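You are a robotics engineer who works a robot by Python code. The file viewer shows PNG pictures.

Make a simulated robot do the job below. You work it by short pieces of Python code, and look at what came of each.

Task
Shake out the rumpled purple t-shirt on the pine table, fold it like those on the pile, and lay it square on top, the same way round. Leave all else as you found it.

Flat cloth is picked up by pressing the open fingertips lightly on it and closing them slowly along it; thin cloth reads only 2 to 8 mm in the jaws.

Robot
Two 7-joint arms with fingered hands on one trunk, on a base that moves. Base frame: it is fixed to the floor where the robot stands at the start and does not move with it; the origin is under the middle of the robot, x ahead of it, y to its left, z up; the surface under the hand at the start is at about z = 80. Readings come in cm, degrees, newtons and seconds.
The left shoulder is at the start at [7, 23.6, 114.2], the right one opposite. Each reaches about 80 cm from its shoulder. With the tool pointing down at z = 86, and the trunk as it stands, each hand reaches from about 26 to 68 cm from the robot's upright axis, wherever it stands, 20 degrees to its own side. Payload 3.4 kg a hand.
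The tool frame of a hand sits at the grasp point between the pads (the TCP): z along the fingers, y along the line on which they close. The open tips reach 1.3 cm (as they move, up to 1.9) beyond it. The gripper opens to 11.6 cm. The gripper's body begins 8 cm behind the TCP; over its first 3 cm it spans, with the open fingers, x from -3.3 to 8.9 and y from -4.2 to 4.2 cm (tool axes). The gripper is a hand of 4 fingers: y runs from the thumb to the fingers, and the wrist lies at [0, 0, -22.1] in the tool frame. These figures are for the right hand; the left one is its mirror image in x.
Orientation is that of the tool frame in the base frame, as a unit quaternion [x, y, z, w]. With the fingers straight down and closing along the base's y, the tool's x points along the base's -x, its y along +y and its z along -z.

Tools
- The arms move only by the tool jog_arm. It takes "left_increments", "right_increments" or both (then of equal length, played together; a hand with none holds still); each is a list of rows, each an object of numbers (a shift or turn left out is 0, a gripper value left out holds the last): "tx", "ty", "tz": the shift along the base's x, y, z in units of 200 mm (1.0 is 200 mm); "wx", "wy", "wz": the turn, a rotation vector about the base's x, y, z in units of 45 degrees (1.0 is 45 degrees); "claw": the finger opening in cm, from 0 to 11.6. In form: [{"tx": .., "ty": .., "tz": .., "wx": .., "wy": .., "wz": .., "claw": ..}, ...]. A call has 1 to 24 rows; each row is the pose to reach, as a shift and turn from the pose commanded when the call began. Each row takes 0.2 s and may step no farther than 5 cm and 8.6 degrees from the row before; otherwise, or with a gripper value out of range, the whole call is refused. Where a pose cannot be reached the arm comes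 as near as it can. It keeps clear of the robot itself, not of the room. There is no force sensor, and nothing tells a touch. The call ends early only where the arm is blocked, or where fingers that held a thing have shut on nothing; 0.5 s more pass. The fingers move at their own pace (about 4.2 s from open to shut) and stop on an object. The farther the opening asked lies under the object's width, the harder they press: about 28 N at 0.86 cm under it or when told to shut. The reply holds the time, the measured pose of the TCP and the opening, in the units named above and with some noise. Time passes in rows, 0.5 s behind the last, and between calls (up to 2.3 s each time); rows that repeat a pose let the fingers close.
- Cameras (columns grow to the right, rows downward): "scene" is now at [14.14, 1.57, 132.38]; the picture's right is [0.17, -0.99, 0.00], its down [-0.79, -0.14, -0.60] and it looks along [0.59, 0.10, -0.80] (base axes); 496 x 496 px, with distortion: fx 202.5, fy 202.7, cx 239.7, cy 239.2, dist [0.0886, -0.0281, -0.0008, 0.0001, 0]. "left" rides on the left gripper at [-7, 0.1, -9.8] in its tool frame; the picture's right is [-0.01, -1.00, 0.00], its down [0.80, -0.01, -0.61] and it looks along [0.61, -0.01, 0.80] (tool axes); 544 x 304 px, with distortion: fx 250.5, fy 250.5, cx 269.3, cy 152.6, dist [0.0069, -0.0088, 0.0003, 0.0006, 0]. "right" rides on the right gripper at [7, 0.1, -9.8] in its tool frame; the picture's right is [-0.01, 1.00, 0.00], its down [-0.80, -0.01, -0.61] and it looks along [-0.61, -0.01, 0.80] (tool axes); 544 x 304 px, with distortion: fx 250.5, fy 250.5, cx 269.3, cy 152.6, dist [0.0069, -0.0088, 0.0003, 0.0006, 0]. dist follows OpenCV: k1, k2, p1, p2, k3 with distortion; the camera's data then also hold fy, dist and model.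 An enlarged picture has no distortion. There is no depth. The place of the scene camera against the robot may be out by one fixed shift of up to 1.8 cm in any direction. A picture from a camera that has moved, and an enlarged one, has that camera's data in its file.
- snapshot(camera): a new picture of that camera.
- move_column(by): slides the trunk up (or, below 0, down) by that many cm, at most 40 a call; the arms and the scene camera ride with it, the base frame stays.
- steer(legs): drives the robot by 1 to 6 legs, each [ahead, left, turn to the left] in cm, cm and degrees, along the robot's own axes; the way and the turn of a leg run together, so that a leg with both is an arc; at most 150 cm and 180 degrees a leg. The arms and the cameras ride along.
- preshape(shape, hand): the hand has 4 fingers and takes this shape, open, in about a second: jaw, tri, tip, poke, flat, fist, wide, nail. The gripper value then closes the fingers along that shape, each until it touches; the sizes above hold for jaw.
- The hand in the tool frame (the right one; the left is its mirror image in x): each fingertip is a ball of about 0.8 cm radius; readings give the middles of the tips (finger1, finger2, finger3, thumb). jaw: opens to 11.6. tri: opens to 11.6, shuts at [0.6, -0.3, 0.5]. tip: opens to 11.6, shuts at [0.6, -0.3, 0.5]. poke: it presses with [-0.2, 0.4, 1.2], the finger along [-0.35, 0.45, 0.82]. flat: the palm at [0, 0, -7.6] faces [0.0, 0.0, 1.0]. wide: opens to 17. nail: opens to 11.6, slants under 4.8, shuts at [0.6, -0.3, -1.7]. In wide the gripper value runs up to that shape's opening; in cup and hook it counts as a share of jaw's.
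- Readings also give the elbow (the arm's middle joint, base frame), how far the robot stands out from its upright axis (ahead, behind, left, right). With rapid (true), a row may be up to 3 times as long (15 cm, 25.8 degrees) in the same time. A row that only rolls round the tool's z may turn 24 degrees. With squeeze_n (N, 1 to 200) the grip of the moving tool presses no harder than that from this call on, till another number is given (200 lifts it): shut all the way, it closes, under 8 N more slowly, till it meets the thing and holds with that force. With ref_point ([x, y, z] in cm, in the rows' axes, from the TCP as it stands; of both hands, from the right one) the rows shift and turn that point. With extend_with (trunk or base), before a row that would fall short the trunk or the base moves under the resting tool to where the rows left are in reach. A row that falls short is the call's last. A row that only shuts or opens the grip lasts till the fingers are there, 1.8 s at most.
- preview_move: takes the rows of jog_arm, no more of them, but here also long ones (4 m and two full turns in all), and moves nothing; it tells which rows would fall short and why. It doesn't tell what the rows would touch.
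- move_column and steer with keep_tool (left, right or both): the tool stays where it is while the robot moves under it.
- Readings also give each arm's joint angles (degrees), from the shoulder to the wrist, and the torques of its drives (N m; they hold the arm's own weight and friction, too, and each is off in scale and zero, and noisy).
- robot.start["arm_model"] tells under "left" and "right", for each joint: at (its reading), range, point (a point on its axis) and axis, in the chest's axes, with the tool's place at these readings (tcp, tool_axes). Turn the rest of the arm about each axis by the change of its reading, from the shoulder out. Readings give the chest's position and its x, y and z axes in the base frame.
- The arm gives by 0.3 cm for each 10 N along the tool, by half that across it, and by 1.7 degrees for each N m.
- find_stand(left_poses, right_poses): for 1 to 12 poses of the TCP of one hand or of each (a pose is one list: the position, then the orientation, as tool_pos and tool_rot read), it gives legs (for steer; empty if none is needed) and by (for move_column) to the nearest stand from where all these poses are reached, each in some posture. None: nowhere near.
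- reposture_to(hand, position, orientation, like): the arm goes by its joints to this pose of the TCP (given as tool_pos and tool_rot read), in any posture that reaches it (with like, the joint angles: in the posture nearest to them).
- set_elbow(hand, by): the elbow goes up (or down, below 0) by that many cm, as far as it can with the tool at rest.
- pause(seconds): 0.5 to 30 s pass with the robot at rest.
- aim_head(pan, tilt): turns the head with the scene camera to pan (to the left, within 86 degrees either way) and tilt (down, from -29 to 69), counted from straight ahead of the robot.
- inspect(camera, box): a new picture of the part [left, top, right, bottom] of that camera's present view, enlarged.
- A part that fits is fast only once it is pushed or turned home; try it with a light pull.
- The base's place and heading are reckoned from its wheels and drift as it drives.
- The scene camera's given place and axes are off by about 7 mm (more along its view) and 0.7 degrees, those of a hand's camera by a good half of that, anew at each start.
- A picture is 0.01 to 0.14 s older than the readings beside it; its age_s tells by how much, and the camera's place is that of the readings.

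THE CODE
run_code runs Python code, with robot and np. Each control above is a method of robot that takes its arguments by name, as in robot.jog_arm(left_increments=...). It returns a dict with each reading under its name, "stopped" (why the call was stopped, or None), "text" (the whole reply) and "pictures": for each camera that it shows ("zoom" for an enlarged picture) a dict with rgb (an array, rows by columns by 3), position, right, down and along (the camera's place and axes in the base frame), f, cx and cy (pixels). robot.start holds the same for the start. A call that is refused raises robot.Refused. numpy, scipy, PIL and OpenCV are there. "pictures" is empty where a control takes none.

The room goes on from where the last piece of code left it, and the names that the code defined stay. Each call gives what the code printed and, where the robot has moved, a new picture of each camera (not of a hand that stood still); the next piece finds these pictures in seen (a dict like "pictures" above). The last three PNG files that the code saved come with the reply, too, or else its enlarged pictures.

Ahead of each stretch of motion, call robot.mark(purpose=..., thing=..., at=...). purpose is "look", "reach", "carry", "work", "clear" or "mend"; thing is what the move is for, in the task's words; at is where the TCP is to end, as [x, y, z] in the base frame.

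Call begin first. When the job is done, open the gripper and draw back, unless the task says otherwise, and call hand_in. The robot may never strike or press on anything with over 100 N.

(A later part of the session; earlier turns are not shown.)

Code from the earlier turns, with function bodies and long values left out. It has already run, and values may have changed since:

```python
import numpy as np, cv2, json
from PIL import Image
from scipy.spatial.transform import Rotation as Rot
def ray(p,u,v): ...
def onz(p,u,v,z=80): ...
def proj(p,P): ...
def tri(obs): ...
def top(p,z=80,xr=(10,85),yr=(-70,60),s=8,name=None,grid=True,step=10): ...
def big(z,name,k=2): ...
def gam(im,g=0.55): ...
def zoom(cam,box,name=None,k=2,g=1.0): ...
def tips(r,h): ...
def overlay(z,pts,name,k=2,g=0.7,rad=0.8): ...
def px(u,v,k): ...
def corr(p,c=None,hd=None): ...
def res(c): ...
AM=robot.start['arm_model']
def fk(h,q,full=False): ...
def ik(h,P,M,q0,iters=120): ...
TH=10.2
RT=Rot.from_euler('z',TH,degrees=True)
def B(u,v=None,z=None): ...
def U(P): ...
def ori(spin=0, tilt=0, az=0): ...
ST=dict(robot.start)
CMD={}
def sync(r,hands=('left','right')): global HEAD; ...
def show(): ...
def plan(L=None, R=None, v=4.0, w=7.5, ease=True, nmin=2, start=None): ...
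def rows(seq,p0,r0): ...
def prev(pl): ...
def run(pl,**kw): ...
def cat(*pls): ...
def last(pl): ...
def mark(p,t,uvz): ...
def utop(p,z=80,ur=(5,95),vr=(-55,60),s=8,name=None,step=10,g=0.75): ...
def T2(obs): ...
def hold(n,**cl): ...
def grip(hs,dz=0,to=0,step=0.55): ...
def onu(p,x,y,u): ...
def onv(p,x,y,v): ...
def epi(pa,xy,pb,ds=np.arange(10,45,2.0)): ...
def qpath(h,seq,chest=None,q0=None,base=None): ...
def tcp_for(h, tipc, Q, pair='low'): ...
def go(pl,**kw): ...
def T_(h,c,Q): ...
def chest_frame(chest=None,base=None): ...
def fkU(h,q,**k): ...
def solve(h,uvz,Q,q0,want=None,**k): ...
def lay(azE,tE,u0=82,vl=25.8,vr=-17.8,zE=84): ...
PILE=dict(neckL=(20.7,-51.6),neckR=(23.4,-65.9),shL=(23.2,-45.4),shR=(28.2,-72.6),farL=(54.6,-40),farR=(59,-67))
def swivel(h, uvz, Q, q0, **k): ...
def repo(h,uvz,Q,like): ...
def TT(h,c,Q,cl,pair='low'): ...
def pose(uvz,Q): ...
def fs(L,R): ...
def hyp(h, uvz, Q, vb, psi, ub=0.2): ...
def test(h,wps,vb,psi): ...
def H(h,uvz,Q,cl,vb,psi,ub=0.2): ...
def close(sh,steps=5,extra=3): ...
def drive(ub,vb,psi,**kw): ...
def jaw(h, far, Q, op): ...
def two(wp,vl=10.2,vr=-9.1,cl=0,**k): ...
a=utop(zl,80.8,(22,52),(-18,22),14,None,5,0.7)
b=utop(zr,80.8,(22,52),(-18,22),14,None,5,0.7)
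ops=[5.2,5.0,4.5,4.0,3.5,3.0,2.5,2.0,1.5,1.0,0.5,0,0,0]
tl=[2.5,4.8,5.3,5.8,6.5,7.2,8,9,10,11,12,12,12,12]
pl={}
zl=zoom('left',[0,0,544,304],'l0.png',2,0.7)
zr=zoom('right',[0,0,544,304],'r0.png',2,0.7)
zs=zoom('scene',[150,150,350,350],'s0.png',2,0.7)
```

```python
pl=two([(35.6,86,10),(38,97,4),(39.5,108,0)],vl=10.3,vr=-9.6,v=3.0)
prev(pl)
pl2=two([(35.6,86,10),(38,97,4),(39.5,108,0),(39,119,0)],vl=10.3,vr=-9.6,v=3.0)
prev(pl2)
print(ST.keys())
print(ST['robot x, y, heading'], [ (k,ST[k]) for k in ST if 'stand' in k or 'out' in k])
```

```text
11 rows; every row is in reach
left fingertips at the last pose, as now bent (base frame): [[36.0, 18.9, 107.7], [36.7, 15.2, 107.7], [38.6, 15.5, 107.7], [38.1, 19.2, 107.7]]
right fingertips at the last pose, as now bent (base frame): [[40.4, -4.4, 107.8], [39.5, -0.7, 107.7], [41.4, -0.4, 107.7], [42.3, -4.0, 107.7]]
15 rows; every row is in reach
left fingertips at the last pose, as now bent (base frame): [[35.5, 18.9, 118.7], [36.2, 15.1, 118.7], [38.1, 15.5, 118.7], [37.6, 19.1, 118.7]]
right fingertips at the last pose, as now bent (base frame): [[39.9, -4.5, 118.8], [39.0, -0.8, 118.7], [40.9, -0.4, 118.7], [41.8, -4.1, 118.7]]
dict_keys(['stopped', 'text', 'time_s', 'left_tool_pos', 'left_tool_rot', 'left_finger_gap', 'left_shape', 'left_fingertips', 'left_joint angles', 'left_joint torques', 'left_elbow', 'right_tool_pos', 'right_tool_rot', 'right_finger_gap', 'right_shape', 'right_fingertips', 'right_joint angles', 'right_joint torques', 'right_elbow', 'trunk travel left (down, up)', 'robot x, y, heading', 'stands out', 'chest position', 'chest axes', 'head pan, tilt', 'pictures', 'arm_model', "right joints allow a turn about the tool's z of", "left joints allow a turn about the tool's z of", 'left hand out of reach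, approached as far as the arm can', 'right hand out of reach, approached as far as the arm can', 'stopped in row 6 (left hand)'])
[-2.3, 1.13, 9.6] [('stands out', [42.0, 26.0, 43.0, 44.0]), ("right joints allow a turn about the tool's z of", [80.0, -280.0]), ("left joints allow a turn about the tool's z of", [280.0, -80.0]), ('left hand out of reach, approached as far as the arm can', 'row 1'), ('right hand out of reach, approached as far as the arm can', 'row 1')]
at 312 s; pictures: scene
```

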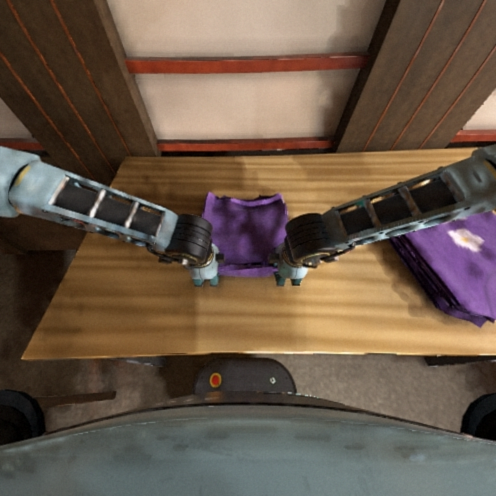

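```python
print(AM['left']['range'])
b=ST['robot x, y, heading'];b0=U([b[0],b[1],0]);print(b0)
def rel(wp,dz,cl=0,**k):
    return two([(b0[0]+a,z-dz,t) for a,z,t in wp],vl=10.3,vr=-9.6,cl=cl,**k)
for dz in(6,10,14):
  for a0,t0 in((30,0),(30,-8),(33,0)):
    p1=rel([(37,86+dz,10),(36,98+dz,4),(a0,120,t0)],dz,v=4)
    p2=rel([(a0+2,116,t0),(a0+15,105,0),(a0+28,94,8),(a0+33,90,12),(a0+36,90,15)],dz,start=last(p1),v=4)
    pl=cat(p1,p2)
    N=len(pl['left']);idx=sorted(set(np.linspace(0,N-1,min(N,24)).round().astype(int)))
    r=robot.preview_move(**{h+'_increments':rows([s[i] for i in idx],*CMD[h][:2]) for h,s in pl.items()})
    print(dz,a0,t0,len(p1['left']),N,r['text'][:260].split('left fingertips')[0])
```

```text
[[-66.0, 170.0], [-23.0, 147.0], [-147.0, 147.0], [2.0, 144.0], [-164.0, 164.0], [-115.0, 115.0], [-172.0, 172.0]]
[-2.06354414  1.51943594  0.        ]
6 30 0 11 25 every row is in reach

6 30 -8 11 25 every row is in reach

6 33 0 11 25 left hand would fall short: row 24 (row 24: the arm is stretched; short by 1.5 cm and 1.0 degrees; the last pose is in reach with the trunk moved by -10.0 cm; with extend_with the robot looks for a place from which the rows are in reach)
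right hand would fall 
10 30 0 10 24 every row is in reach

10 30 -8 10 24 every row is in reach

10 33 0 10 24 left hand would fall short: row 23, 24 (row 23: the arm is stretched; short by 1.1 cm and 1.0 degrees; the last pose is in reach with the trunk moved by -15.0 cm; with extend_with the robot looks for a place from which the rows are in reach)
right hand would f
14 30 0 9 23 every row is in reach

14 30 -8 9 23 every row is in reach

14 33 0 9 23 left hand would fall short: row 22, 23 (row 22: the arm is stretched; short by 2.7 cm and 2.0 degrees; the last pose is in reach with the trunk moved by -20.0 cm; with extend_with the robot looks for a place from which the rows are in reach)
right hand would f
at 312 s; pictures: scene
```

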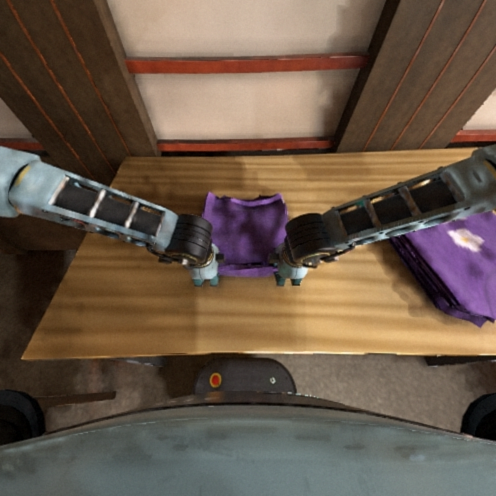

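```python
show()
for dz in(0,3):
  for a0,t0 in((29,0),(30,0),(31,5),(33,0)):
    p1=rel([(37,86+dz,10),(36,98+dz,4),(a0,120.5,t0)],dz,v=4)
    p2=rel([(a0+2,116,t0),(a0+15,105,0),(a0+28,94,8),(a0+33,90,12),(a0+36,90,15)],dz,start=last(p1),v=4)
    pl=cat(p1,p2)
    N=len(pl['left']);idx=sorted(set(np.linspace(0,N-1,min(N,24)).round().astype(int)))
    r=robot.preview_move(**{h+'_increments':rows([s[i] for i in idx],*CMD[h][:2]) for h,s in pl.items()})
    print(dz,a0,t0,len(p1['left']),N,r['text'][:260].split('left fingertips')[0])
for ch in(115.2,121,125):
    q=np.array(ST['left_joint angles'],float)
    for a,z in((37,86),(36,98),(33,110),(30,120.5)):
        q,e=solve('left',(b0[0]+a,10.3,z),ori(90,0,0),q,chest=ch)
    print(ch,q.round(0),round(e,2))
```

```text
left uvz [35.1 10.3 81.7] z [ 0.21 -0.   -0.98] y [-0.98  0.   -0.21] gap 1.85 q [102, 31, -125, 126, -112, 62, 101] tq [7.94, 1.31, 1.84, -0.34, -0.48, 0.21, 0.03] elb [ 30.  37. 119.]
right uvz [35.1 -9.6 81.7] z [ 0.21 -0.   -0.98] y [-0.98 -0.   -0.21] gap 1.71 q [104, 33, -128, 127, -113, 60, 99] tq [8.05, -0.59, 3.66, -1.19, -0.26, 0.11, 0.06] elb [ 28. -36. 119.]
t 310.9 base uv [-2.1  1.5] hd -0.6 chest z 115.17 stopped None
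0 29 0 13 28 every row is in reach

0 30 0 12 27 every row is in reach

0 31 5 12 27 every row is in reach

0 33 0 12 27 left hand would fall short: row 24 (row 24: the arm is stretched; short by 0.3 cm and 0.0 degrees; the last pose is in reach with the trunk moved by -5.0 cm; with extend_with the robot looks for a place from which the rows are in reach)
right hand would fall s
3 29 0 12 27 every row is in reach

3 30 0 12 27 every row is in reach

3 31 5 12 27 every row is in reach

3 33 0 12 27 left hand would fall short: row 24 (row 24: the arm is stretched; short by 0.8 cm and 1.0 degrees; the last pose is in reach with the trunk moved by -5.0 cm; with extend_with the robot looks for a place from which the rows are in reach)
right hand would fall s
115.2 [136.  35. -86. 108. -43. 105.  81.] 0.0
121 [132.  38. -89. 118. -48.  98.  83.] 0.0
125 [129.  40. -91. 123. -52.  93.  85.] 0.0
at 312 s; pictures: scene
```

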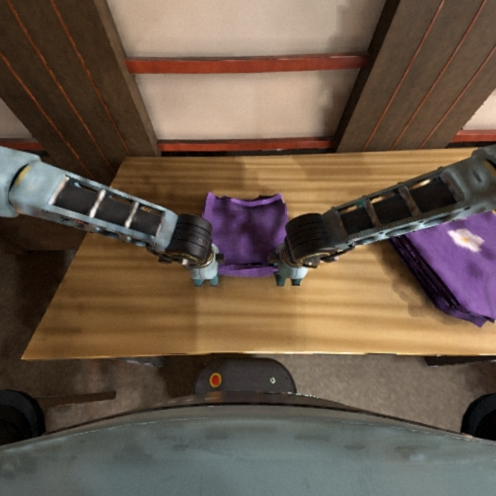

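```python
mark('carry','folded t-shirt',(28.6,-9.6,120.5))
pl=two([(35.2,86,10),(34.5,97,6),(32.3,107,3),(29.8,113.5,2),(28.6,120.5,2)],vl=10.3,vr=-9.6,v=2.6)
print(len(pl['left']),go(pl));show()
zl=zoom('left',[0,0,544,304],'l0.png',2,0.7)
zr=zoom('right',[0,0,544,304],'r0.png',2,0.7)
zs=zoom('scene',[0,0,496,496],'s0.png',2,0.7)
```

```text
18 True
left uvz [ 28.8  10.3 120.4] z [ 0.04 -0.   -1.  ] y [-1.   -0.   -0.04] gap 1.74 q [139, 36, -88, 108, -44, 104, 79] tq [7.54, -0.38, 3.85, -3.51, -0.3, 0.07, 0.04] elb [ 21.  38. 133.]
right uvz [ 28.8  -9.6 120.5] z [ 0.03 -0.   -1.  ] y [-1.   -0.   -0.03] gap 1.68 q [141, 38, -91, 109, -43, 104, 75] tq [7.48, -1.52, 4.44, -4.27, 0.03, 0.23, 0.12] elb [ 19. -37. 133.]
t 316.2 base uv [-2.1  1.5] hd -0.6 chest z 115.06 stopped None
at 317 s; pictures: scene, right, left, l0.png, r0.png, s0.png
```

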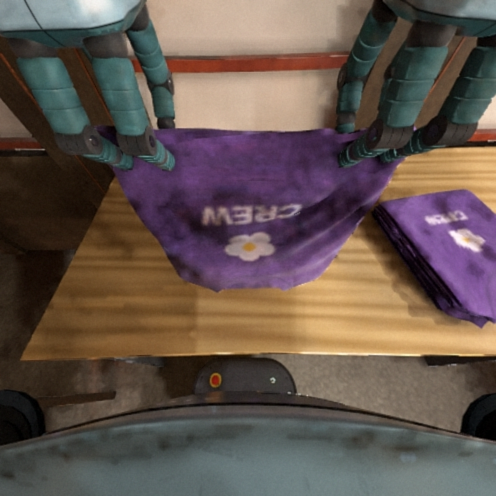

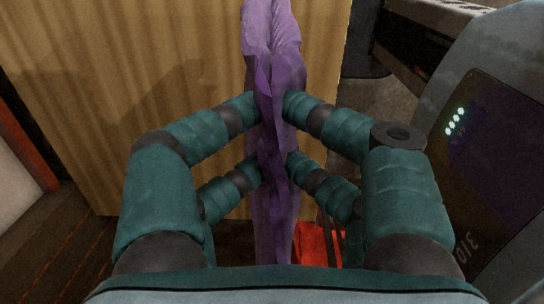

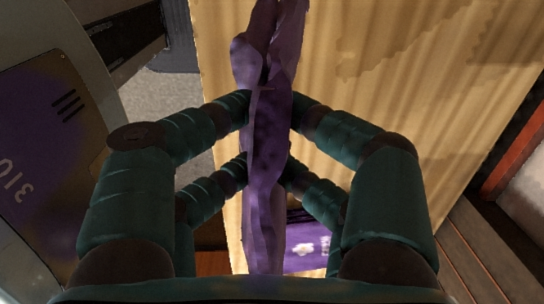

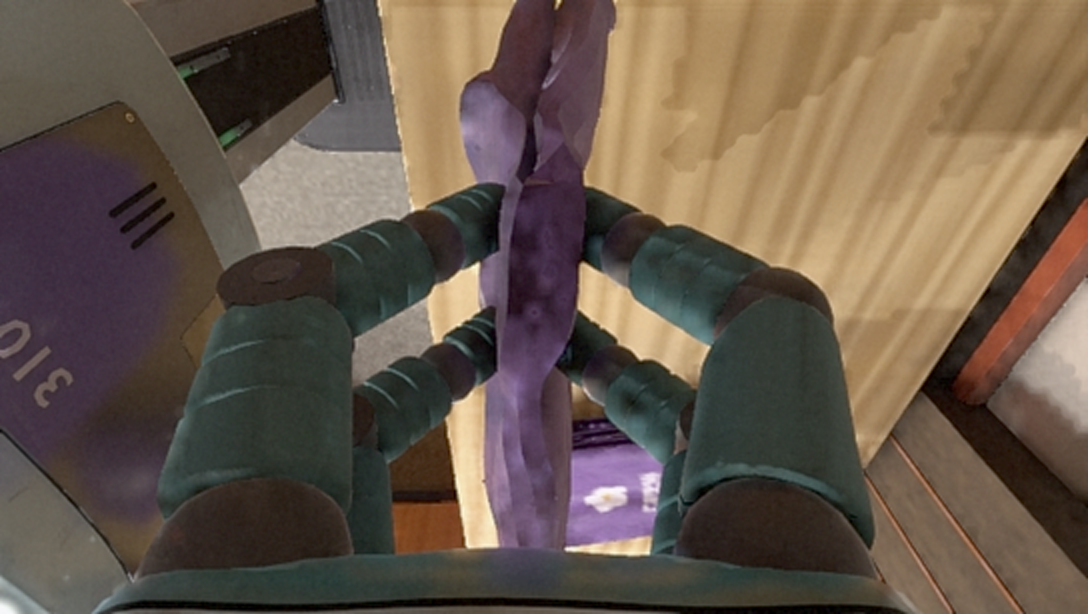

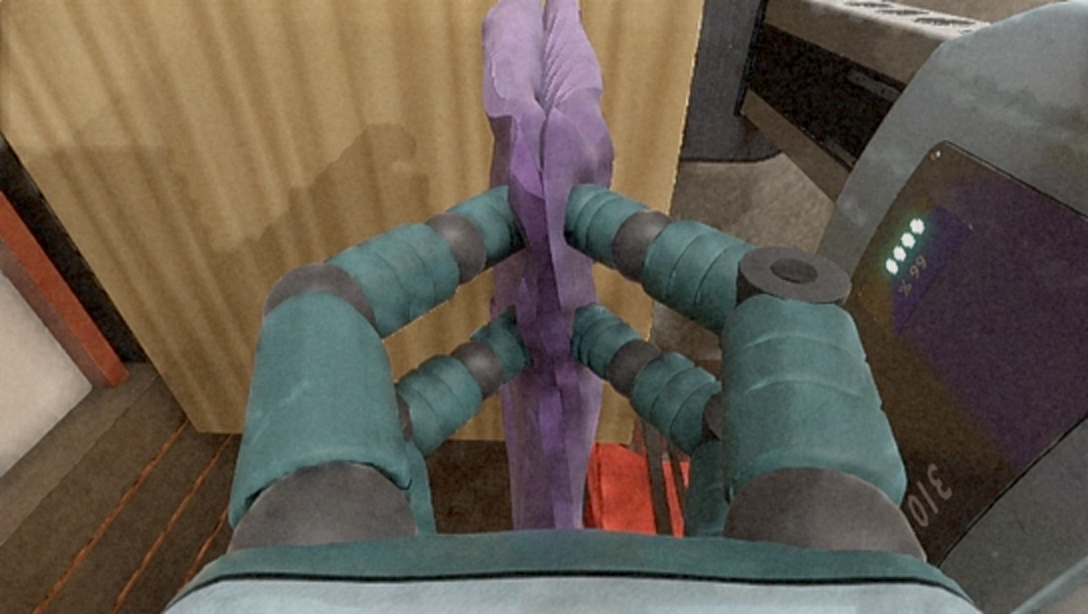

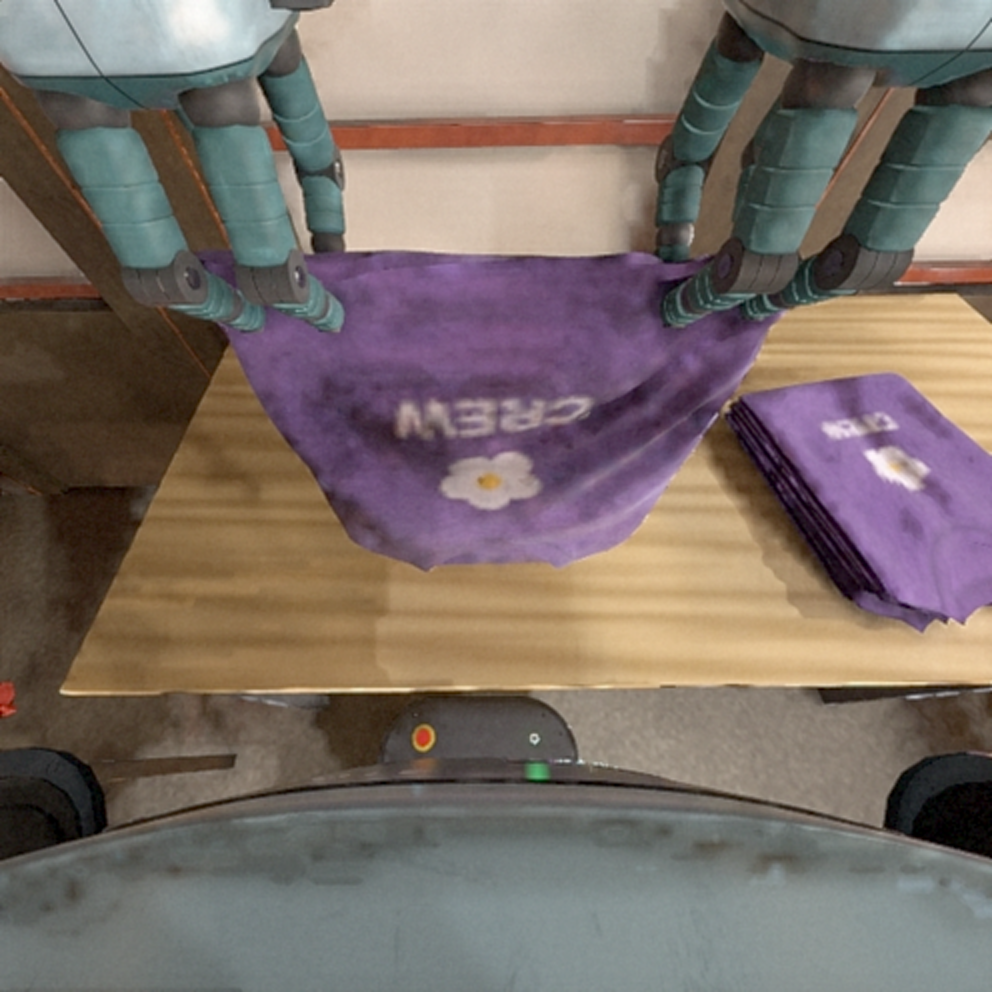

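```python
z1=zoom('scene',[90,100,410,320],'a.png',2,0.7)
z2=zoom('scene',[350,170,496,330],'b.png',2,0.7)
c1=corr(z1)
def front(p,u0,vr=(-22,22),zr=(82,128),s=20,name=None,g=0.7):
    zs_=zr[1]-np.arange(int((zr[1]-zr[0])*s))/s; vs=vr[1]-np.arange(int((vr[1]-vr[0])*s))/s
    Z,V=np.meshgrid(zs_,vs,indexing='ij')
    P=np.stack([np.full_like(Z,u0),V,Z],-1).reshape(-1,3)
    P=RT.apply(P).reshape(Z.shape+(3,))
    uv=proj(p,P).astype(np.float32)
    im=cv2.remap(np.ascontiguousarray(gam(p['rgb'],g)),uv[...,0],uv[...,1],cv2.INTER_CUBIC)
    ov=im.copy()
    for z in range(85,int(zr[1])+1,5):
        r=int((zr[1]-z)*s);cv2.line(ov,(0,r),(im.shape[1],r),(0,255,255),1);cv2.putText(im,str(z),(2,r-2),0,0.45,(255,255,255),1);cv2.putText(ov,str(z),(2,r-2),0,0.45,(255,255,255),1)
    for v in range(-20,21,5):
        c=int((vr[1]-v)*s);cv2.line(ov,(c,0),(c,im.shape[0]),(0,255,255),1);cv2.putText(im,str(v),(c+2,12),0,0.45,(255,255,255),1);cv2.putText(ov,str(v),(c+2,12),0,0.45,(255,255,255),1)
    im=cv2.addWeighted(im,0.7,ov,0.3,0)
    if name: Image.fromarray(im).save(name)
    return im
print(np.allclose(RT.apply([1,2,3]),B([1,2,3])), U(c1['position']))
front(c1,27.8,name='f.png');
```

```text
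True [ 11.50602521   2.02298329 131.59843086]
at 317 s; pictures: a.png, b.png, f.png
```

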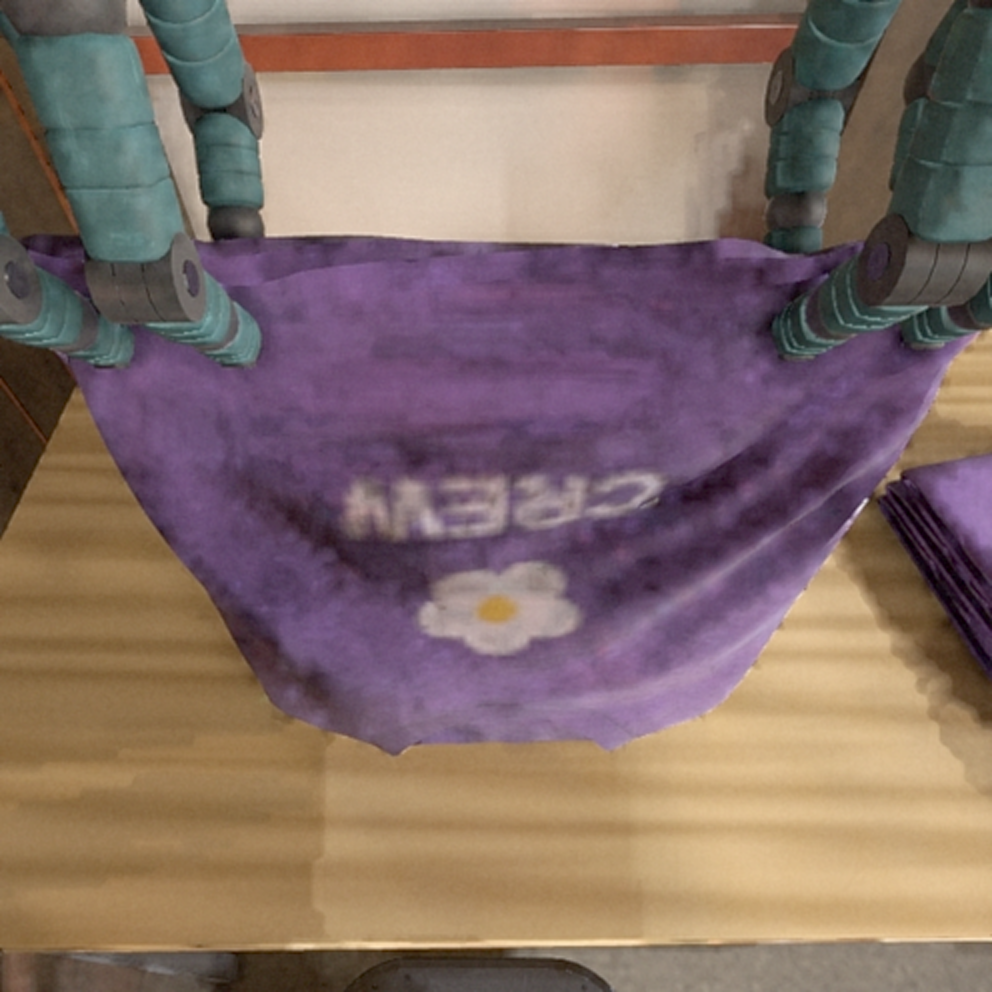

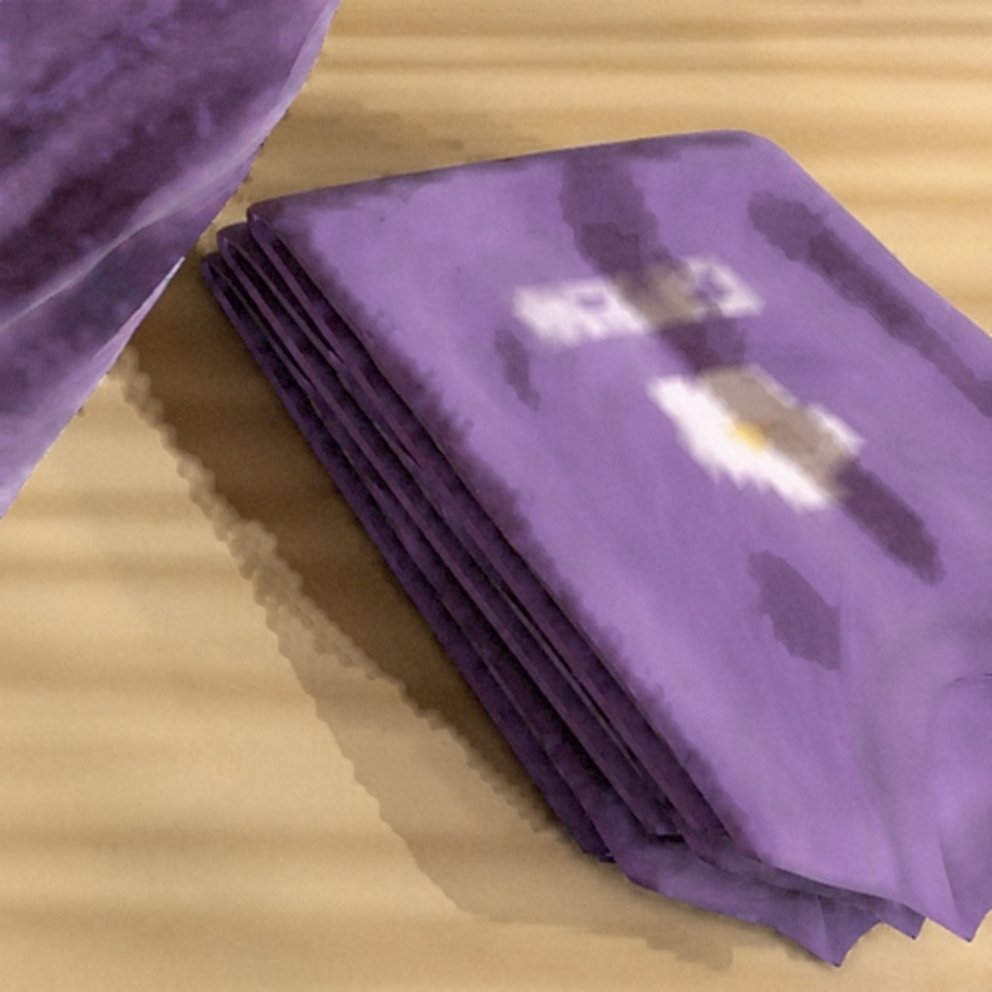

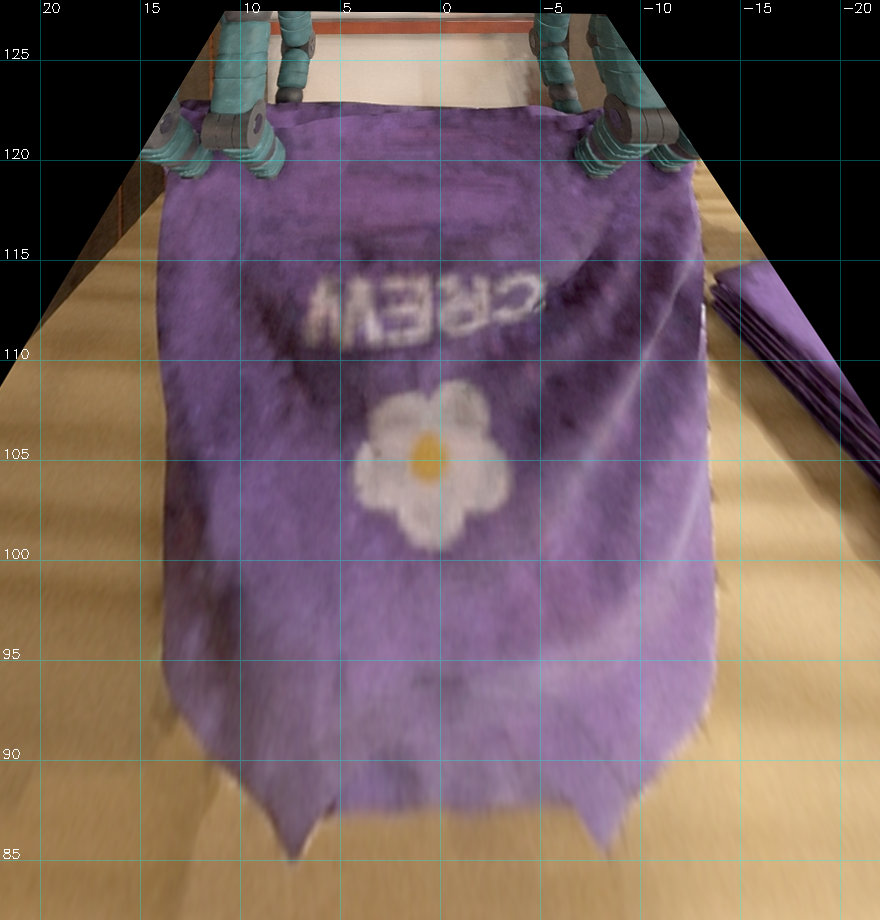

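```python
c2=corr(z2)
for n,(x,y) in dict(farL=(252,208),farR=(755,132),neckL=(968,940),shL=(760,860),flower=(750,433),Redge=(990,337)).items():
    print(n,[U(onz(c2,*px(x,y,2),z)).round(1).tolist() for z in(85,86)])
for n,(x,y) in dict(botfarL=(203,262),botshL=(592,855),botneck=(836,965)).items():
    print(n,[U(onz(c2,*px(x,y,2),z)).round(1).tolist() for z in(80.5,81)])
show()
```

```text
farL [[55.1, -40.2, 85.0], [54.2, -39.3, 86.0]]
farR [[59.9, -67.5, 85.0], [58.9, -66.0, 86.0]]
neckL [[21.1, -51.6, 85.0], [20.9, -50.4, 86.0]]
shL [[23.9, -46.1, 85.0], [23.6, -45.1, 86.0]]
flower [[41.8, -56.4, 85.0], [41.1, -55.2, 86.0]]
Redge [[46.8, -70.2, 85.0], [46.0, -68.7, 86.0]]
botfarL [[55.6, -40.3, 80.5], [55.2, -39.9, 81.0]]
botshL [[25.3, -44.4, 80.5], [25.2, -44.0, 81.0]]
botneck [[21.2, -51.3, 80.5], [21.1, -50.8, 81.0]]
left uvz [ 28.8  10.3 120.4] z [ 0.04 -0.   -1.  ] y [-1.   -0.   -0.04] gap 1.74 q [139, 36, -88, 108, -44, 104, 79] tq [7.54, -0.38, 3.85, -3.51, -0.3, 0.07, 0.04] elb [ 21.  38. 133.]
right uvz [ 28.8  -9.6 120.5] z [ 0.03 -0.   -1.  ] y [-1.   -0.   -0.03] gap 1.68 q [141, 38, -91, 109, -43, 104, 75] tq [7.48, -1.52, 4.44, -4.27, 0.03, 0.23, 0.12] elb [ 19. -37. 133.]
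t 316.2 base uv [-2.1  1.5] hd -0.6 chest z 115.06 stopped None
at 317 s; pictures: none, as the robot has not moved
```

```python
def chk(pl):
    N=len(pl['left']);idx=sorted(set(np.linspace(0,N-1,min(N,24)).round().astype(int)))
    r=robot.preview_move(**{h+'_increments':rows([s[i] for i in idx],*CMD[h][:2]) for h,s in pl.items()})
    return r['text'][:170].split('left fingertips')[0].replace('\n',' ')
for dz in(3,7):
  for D in(25,27,29):
    for te in(0,-10,-20):
        pl=rel([(D-1.5,121,0),(D+1.5,116,0),(D+15,105,0),(D+28,94,te/2),(D+33,90,te),(D+35,90,te)],dz,v=4)
        print(dz,D,te,chk(pl))
print(ST['stands out'])
```

```text
3 25 0 every row is in reach 
3 25 -10 left hand would fall short: row 17 (row 17: the arm is stretched; short by 1.1 cm and 0.0 degrees; no clear posture reaches the last pose from here; it does with the base
3 25 -20 left hand would fall short: row 16, 17 (row 16: the arm is stretched; short by 2.3 cm and 3.0 degrees; no clear posture reaches the last pose from here; it does with the 
3 27 0 every row is in reach 
3 27 -10 left hand would fall short: row 15, 16 (row 15: the arm is stretched; short by 1.3 cm and 1.0 degrees; no clear posture reaches the last pose from here; it does with the 
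3 27 -20 left hand would fall short: row 14, 15, 16 (row 14: the arm is stretched; short by 1.1 cm and 2.0 degrees; no clear posture reaches the last pose from here; it does with 
3 29 0 left hand would fall short: row 16 (row 16: the arm is stretched; short by 1.2 cm and 0.0 degrees; no clear posture reaches the last pose from here; it does with the base
3 29 -10 left hand would fall short: row 14, 15, 16 (row 14: the arm is stretched; short by 0.4 cm and 0.0 degrees; no clear posture reaches the last pose from here; it does with 
3 29 -20 left hand would fall short: row 14, 15, 16 (row 14: the arm is stretched; short by 2.7 cm and 4.0 degrees; no clear posture reaches the last pose from here; it does with 
7 25 0 every row is in reach 
7 25 -10 left hand would fall short: row 17 (row 17: the arm is stretched; short by 1.7 cm and 0.0 degrees; no clear posture reaches the last pose from here; it does with the base
7 25 -20 left hand would fall short: row 16, 17 (row 16: the arm is stretched; short by 2.6 cm and 4.0 degrees; no clear posture reaches the last pose from here; it does with the 
7 27 0 every row is in reach 
7 27 -10 left hand would fall short: row 16, 17 (row 16: the arm is stretched; short by 1.7 cm and 1.0 degrees; no clear posture reaches the last pose from here; it does with the 
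7 27 -20 left hand would fall short: row 15, 16, 17 (row 15: the arm is stretched; short by 1.6 cm and 2.0 degrees; no clear posture reaches the last pose from here; it does with 
7 29 0 left hand would fall short: row 16 (row 16: the arm is stretched; short by 1.8 cm and 0.0 degrees; no clear posture reaches the last pose from here; it does with the base
7 29 -10 left hand would fall short: row 14, 15, 16 (row 14: the arm is stretched; short by 0.7 cm and 0.0 degrees; no clear posture reaches the last pose from here; it does with 
7 29 -20 left hand would fall short: row 14, 15, 16 (row 14: the arm is stretched; short by 2.8 cm and 4.0 degrees; no clear posture reaches the last pose from here; it does with 
[36.0, 26.0, 43.0, 44.0]
at 317 s; pictures: scene
```

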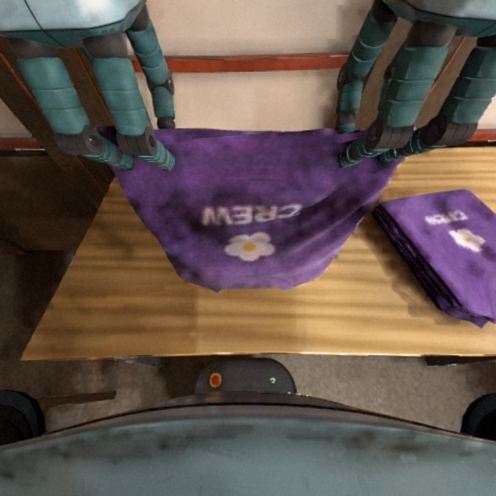

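```python
z3=zoom('scene',[330,300,496,440],'a.png',2,0.5)
zs=zoom('scene',[0,0,496,496])
utop(corr(zs),0,(-30,50),(-140,110),4,'t.png',10,0.5)
import glob,os
print(sorted(glob.glob('*.png'),key=os.path.getmtime)[-40:])
```

```text
['d.png', 'c.png', 'h.png', 'p.png', 'l0.png', 'r0.png', 's0.png', 'b.png', 'f.png', 'a.png', 't.png']
at 317 s; pictures: a.png, t.png
```

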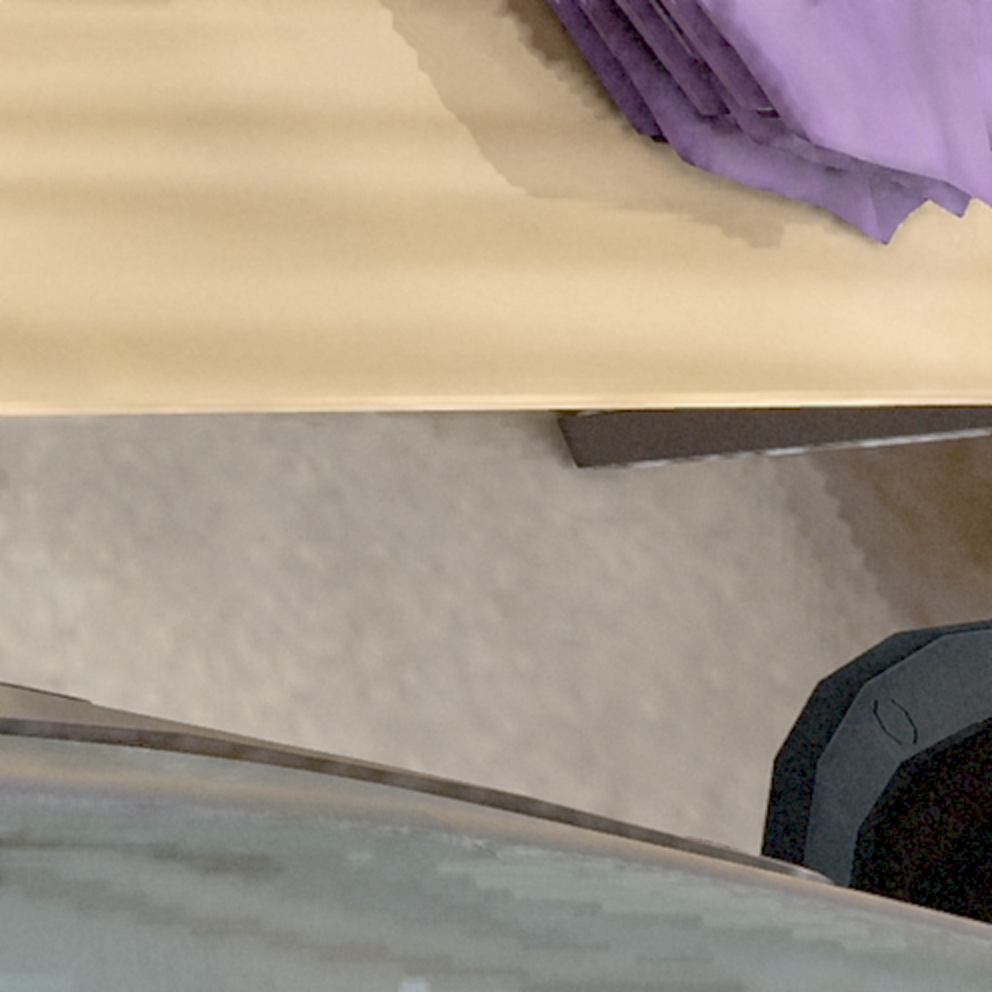

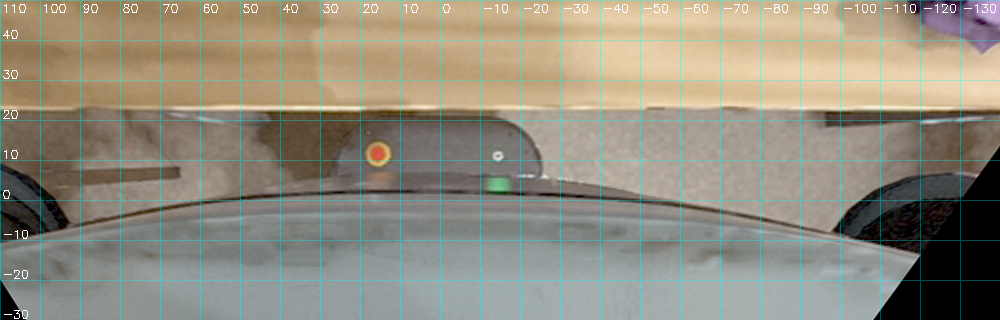

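```python
mark('carry','folded t-shirt',(28.2,-68.9,124.5))
r=robot.move_column(by=4);sync(r)
b=ST['robot x, y, heading'];b0=U([b[0],b[1],0]);h0=b[2]-TH
tgt=np.array([-4.3,-63.3,0]);psi=10.0;dl=np.radians(psi-h0)
d=Rot.from_euler('z',-(h0+psi)/2,degrees=True).apply(tgt-b0)/(np.sin(dl/2)/(dl/2))
print(d)
r=robot.steer(legs=[[float(d[0]),float(d[1]),float(psi-h0)]]);sync(r);show()
zl=zoom('left',[0,0,544,304],'l0.png',2,0.7)
zr=zoom('right',[0,0,544,304],'r0.png',2,0.7)
zs=zoom('scene',[0,0,496,496],'s0.png',2,0.7)
```

```text
[ -7.55090731 -64.51018112   0.        ]
left uvz [ 24.1 -50.4 124.4] z [ 0.03  0.01 -1.  ] y [-0.99 -0.15 -0.03] gap 1.74 q [139, 36, -89, 108, -44, 104, 79] tq [7.35, 0.0, 3.68, -3.56, -0.29, 0.05, 0.09] elb [ 12. -24. 137.]
right uvz [ 27.1 -70.2 124.5] z [ 0.03  0.   -1.  ] y [-0.99 -0.16 -0.03] gap 1.68 q [142, 38, -92, 109, -43, 104, 75] tq [6.96, -0.74, 4.38, -4.38, -0.01, 0.17, 0.02] elb [ 22. -99. 137.]
t 323.3 base uv [ -5.  -64.2] hd 8.3 chest z 119.05 stopped None
at 324 s; pictures: scene, right, left, l0.png, r0.png, s0.png
```

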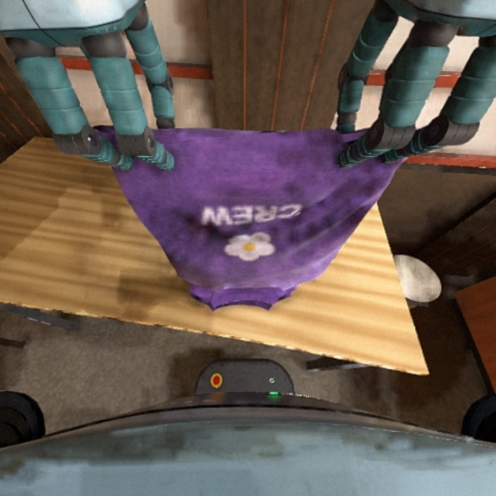

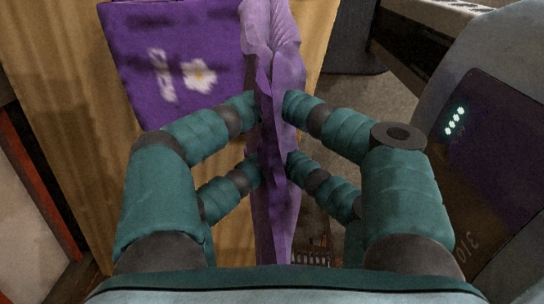

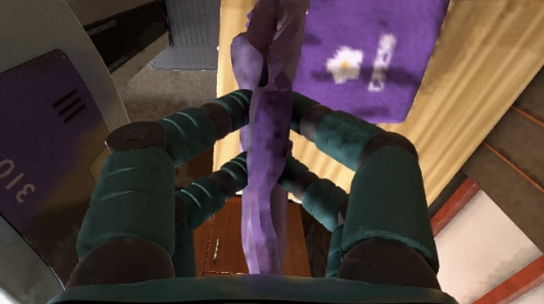

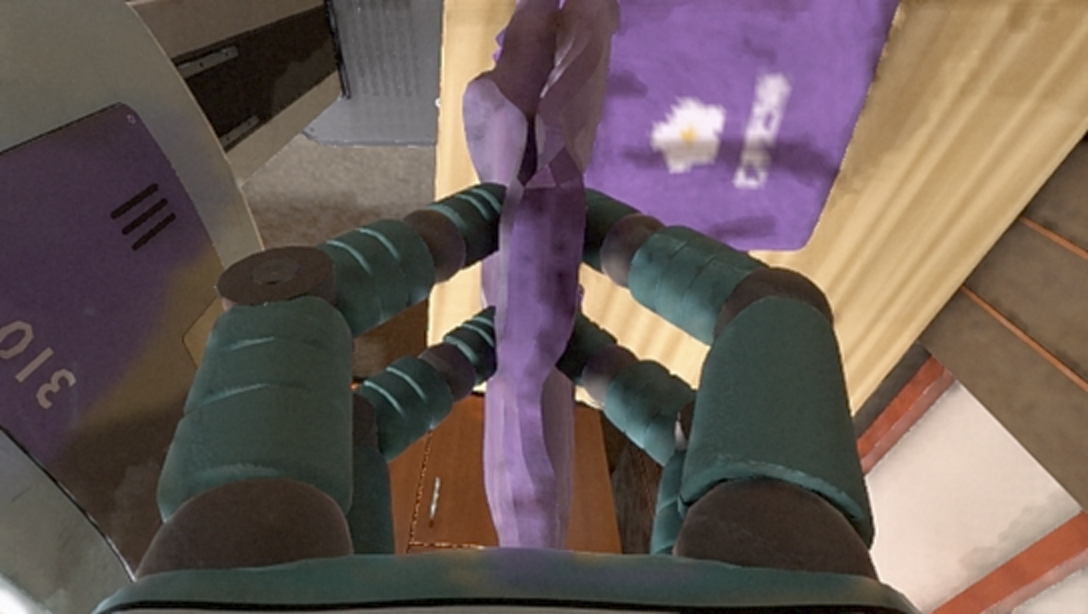

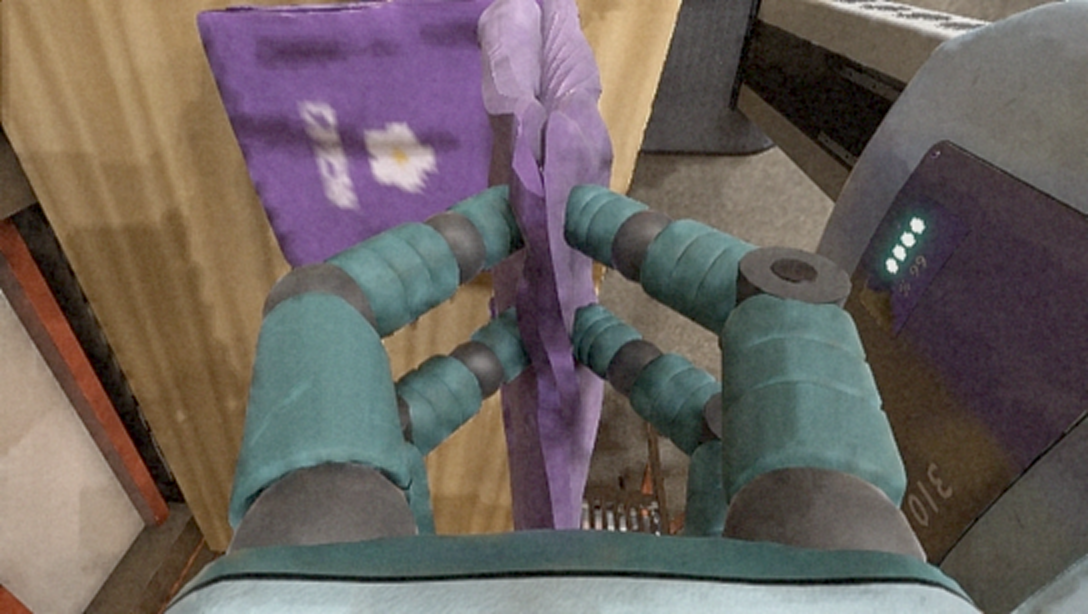

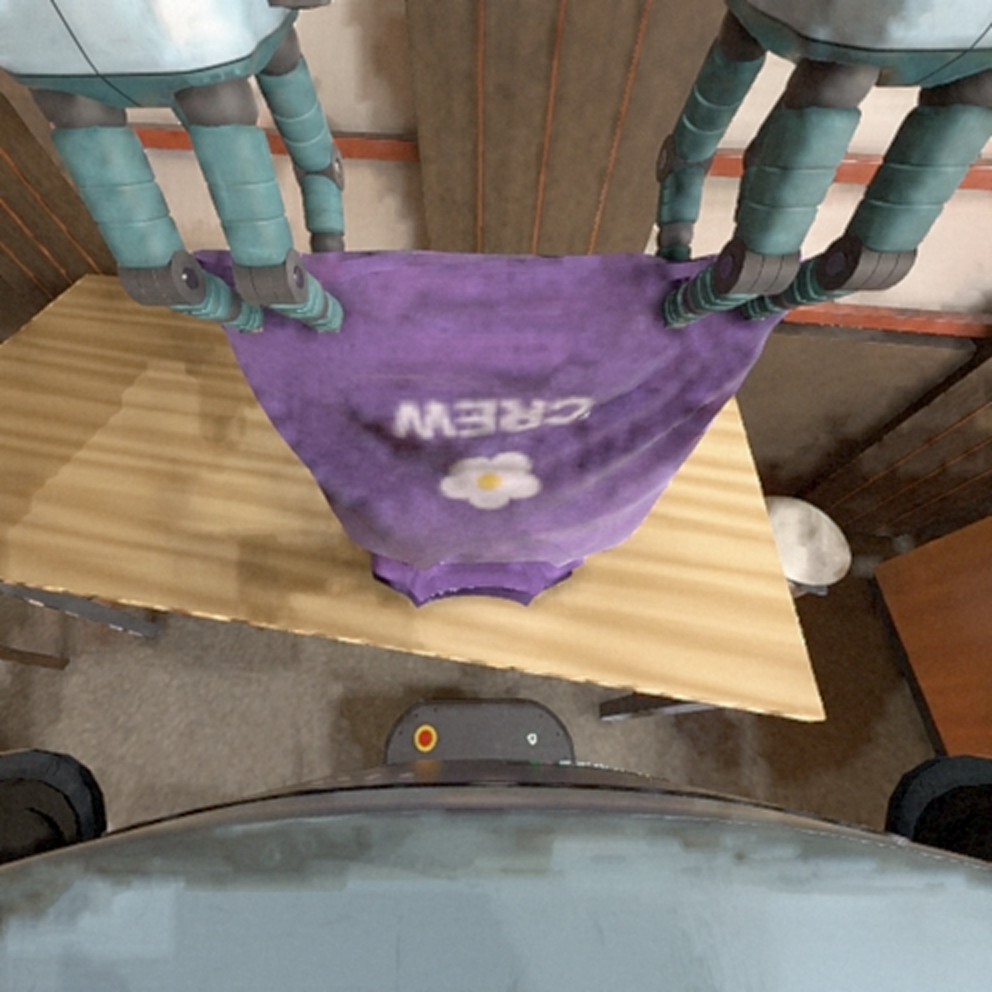

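```python
z1=zoom('scene',[170,250,310,330],'a.png',2,0.6)
a=utop(zl,85.3,(10,70),(-82,-32),11,None,5,0.7)
b=utop(zr,85.3,(10,70),(-82,-32),11,None,5,0.7)
Image.fromarray(np.hstack([a,b])).save('h.png')
print('flower',T2([(zl,*px(689,135,2)),(zr,*px(400,157,2))]))
for z in(85,86):
    print(z,'L cam: flower',U(onz(zl,*px(689,135,2),z)).round(1),'farR',U(onz(zl,*px(806,249,2),z)).round(1),'far edge',U(onz(zl,*px(897,2,2),z)).round(1),'R edge',U(onz(zl,*px(735,249,2),z)).round(1),U(onz(zl,*px(586,243,2),z)).round(1))
    print(z,'R cam: flower',U(onz(zr,*px(400,157,2),z)).round(1),'farR',U(onz(zr,*px(197,13,2),z)).round(1),'far edge',U(onz(zr,*px(290,265,2),z)).round(1),'R edge',U(onz(zr,*px(450,1,2),z)).round(1))
cs=corr(zs)
print('table edge',U(onz(cs,*px(0,582,2),80)).round(1),U(onz(cs,*px(822,720,2),80)).round(1))
```

```text
flower (array([ 41.32, -56.54,  84.75]), [0.25, 0.25])
85 L cam: flower [ 41.5 -56.4  85. ] farR [ 59.7 -67.   85. ] far edge [ 55.5 -42.8  85. ] R edge [ 51.3 -68.2  85. ] [ 34.  -69.9  85. ]
85 R cam: flower [ 41.  -56.7  85. ] farR [ 58.5 -66.9  85. ] far edge [ 54.4 -41.2  85. ] R edge [ 36.4 -71.2  85. ]
86 L cam: flower [ 41.1 -56.2  86. ] farR [ 58.9 -66.5  86. ] far edge [ 54.9 -42.8  86. ] R edge [ 50.8 -67.7  86. ] [ 33.8 -69.4  86. ]
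86 R cam: flower [ 40.7 -57.1  86. ] farR [ 57.8 -67.1  86. ] far edge [ 53.8 -42.   86. ] R edge [ 36.3 -71.3  86. ]
table edge [16.5  6.9 80. ] [  15.7 -101.1   80. ]
at 324 s; pictures: a.png, h.png
```

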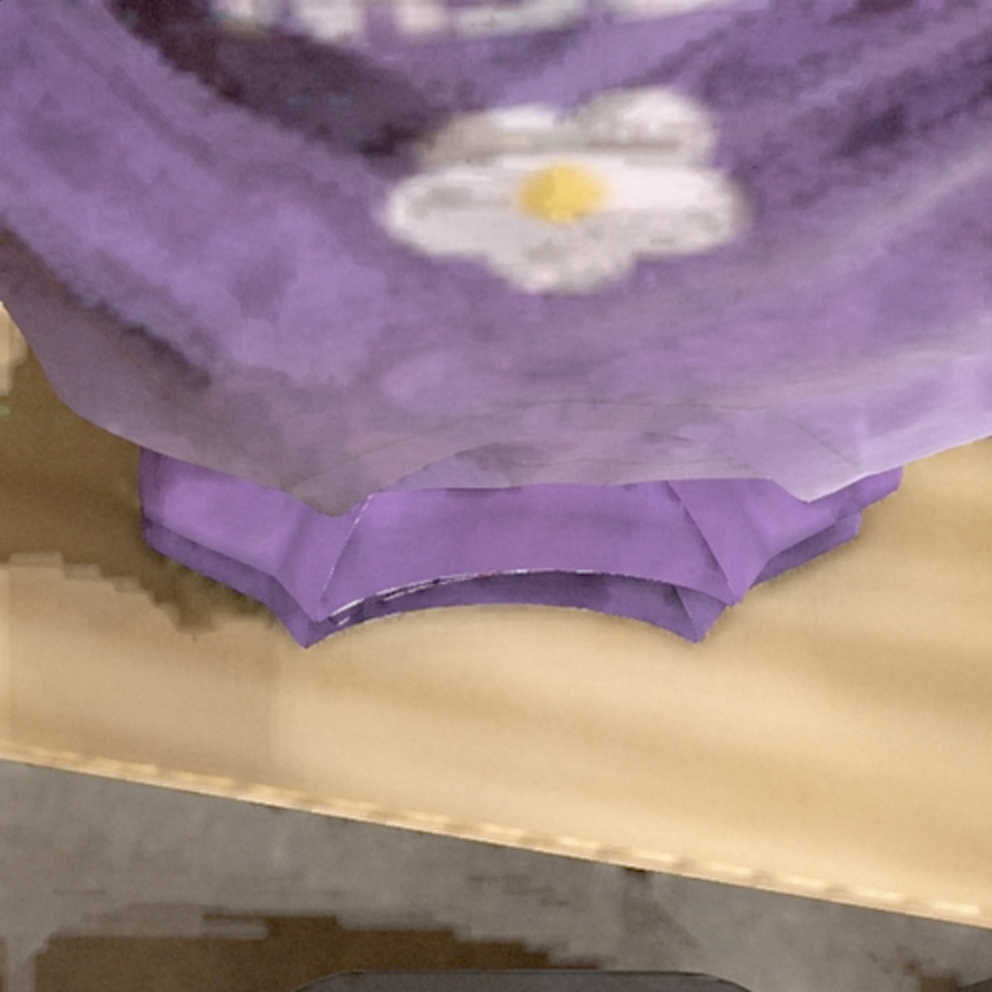

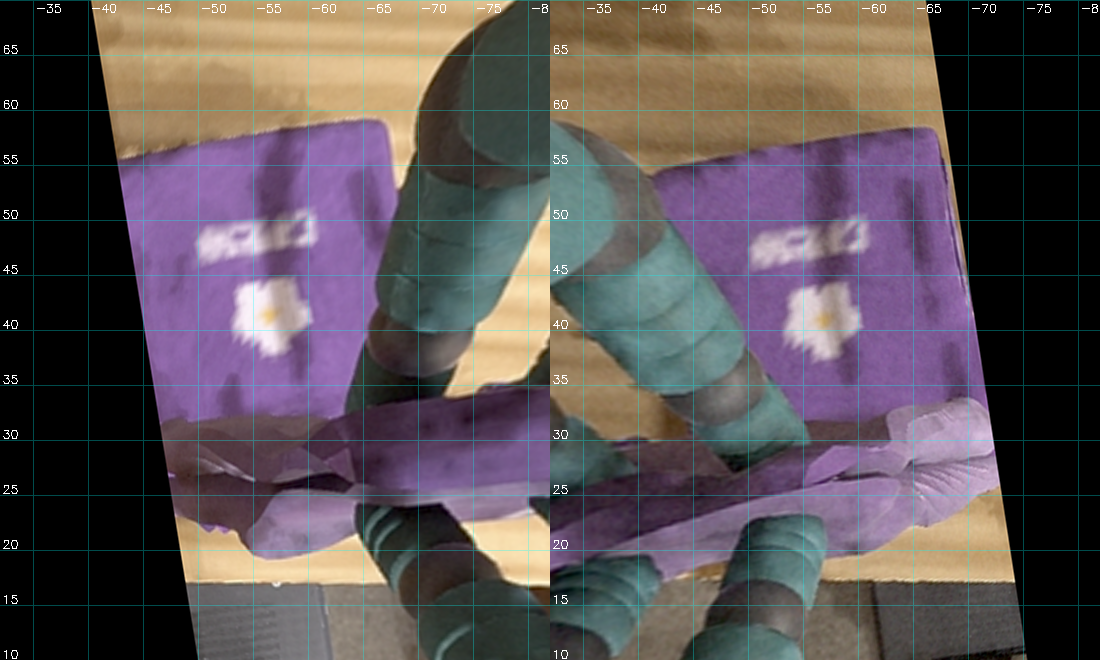

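```python
c1=corr(z1)
PA=9.8;RP=Rot.from_euler('z',PA,degrees=True)
for n,(x,y),zz in(('neckL',(320,622),84.8),('neckR',(735,604),84.8),('botneckL',(306,648),81),('botneckR',(700,643),81),('shL',(143,505),84.8),('shR',(900,487),84.8),('botshL',(146,540),81),('botshR',(860,530),81)):
    print(n,U(onz(c1,*px(x,y,2),zz)).round(1))
O=np.array([21.9,-59.6,0])
def S(uvz): return RP.inv().apply(np.array(uvz,float)-O)
def Si(swz): return O+RP.apply(np.array(swz,float))
for n,(x,y),zz in(('neckL',(320,622),84.8),('neckR',(735,604),84.8),('botneckL',(306,648),81),('botneckR',(700,643),81),('shL',(143,505),84.8),('shR',(900,487),84.8),('botshL',(146,540),81),('botshR',(860,530),81)):
    print(n,S(U(onz(c1,*px(x,y,2),zz))).round(1))
for n,p in dict(flower=(41.3,-56.5,85),farR=(59.1,-67,85),farL=(54.7,-40.3,85),Redge=(51.3,-68.2,85),Redge2=(36.4,-71.2,85),shL_old=(23.5,-46.1,85)).items(): print(n,S(p).round(1))
for h in('left','right'): print(h,S(U(ST[h+'_tool_pos'])).round(2),np.array([S(U(t)) for t in tips(ST,h)]).round(1).tolist())
b=ST['robot x, y, heading'];print(S(U([b[0],b[1],0])))
```

```text
neckL [ 21.2 -53.   84.8]
neckR [ 23.8 -67.1  84.8]
botneckL [ 21.1 -52.1  81. ]
botneckR [ 23.4 -66.4  81. ]
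shL [ 24.3 -45.8  84.8]
shR [ 28.9 -72.8  84.8]
botshL [ 24.2 -45.1  81. ]
botshR [ 28.5 -72.2  81. ]
neckL [ 0.4  6.6 84.8]
neckR [ 0.6 -7.8 84.8]
botneckL [ 0.5  7.5 81. ]
botneckR [ 0.3 -6.9 81. ]
shL [ 4.7 13.2 84.8]
shR [  4.6 -14.2  84.8]
botshL [ 4.7 13.9 81. ]
botshR [  4.4 -13.5  81. ]
flower [19.6 -0.2 85. ]
farR [ 35.4 -13.6  85. ]
farL [35.6 13.4 85. ]
Redge [ 27.5 -13.5  85. ]
Redge2 [ 12.3 -13.9  85. ]
shL_old [ 3.9 13.  85. ]
left [  3.71   8.7  124.38] [[2.9, 10.6, 124.2], [2.9, 6.8, 124.1], [4.7, 6.7, 124.2], [4.9, 10.5, 124.3]]
right [  3.35 -11.3  124.5 ] [[2.6, -13.1, 124.4], [2.4, -9.4, 124.3], [4.3, -9.4, 124.4], [4.4, -13.1, 124.3]]
[-27.32319119   0.0372294    0.        ]
at 324 s; pictures: none, as the robot has not moved
```

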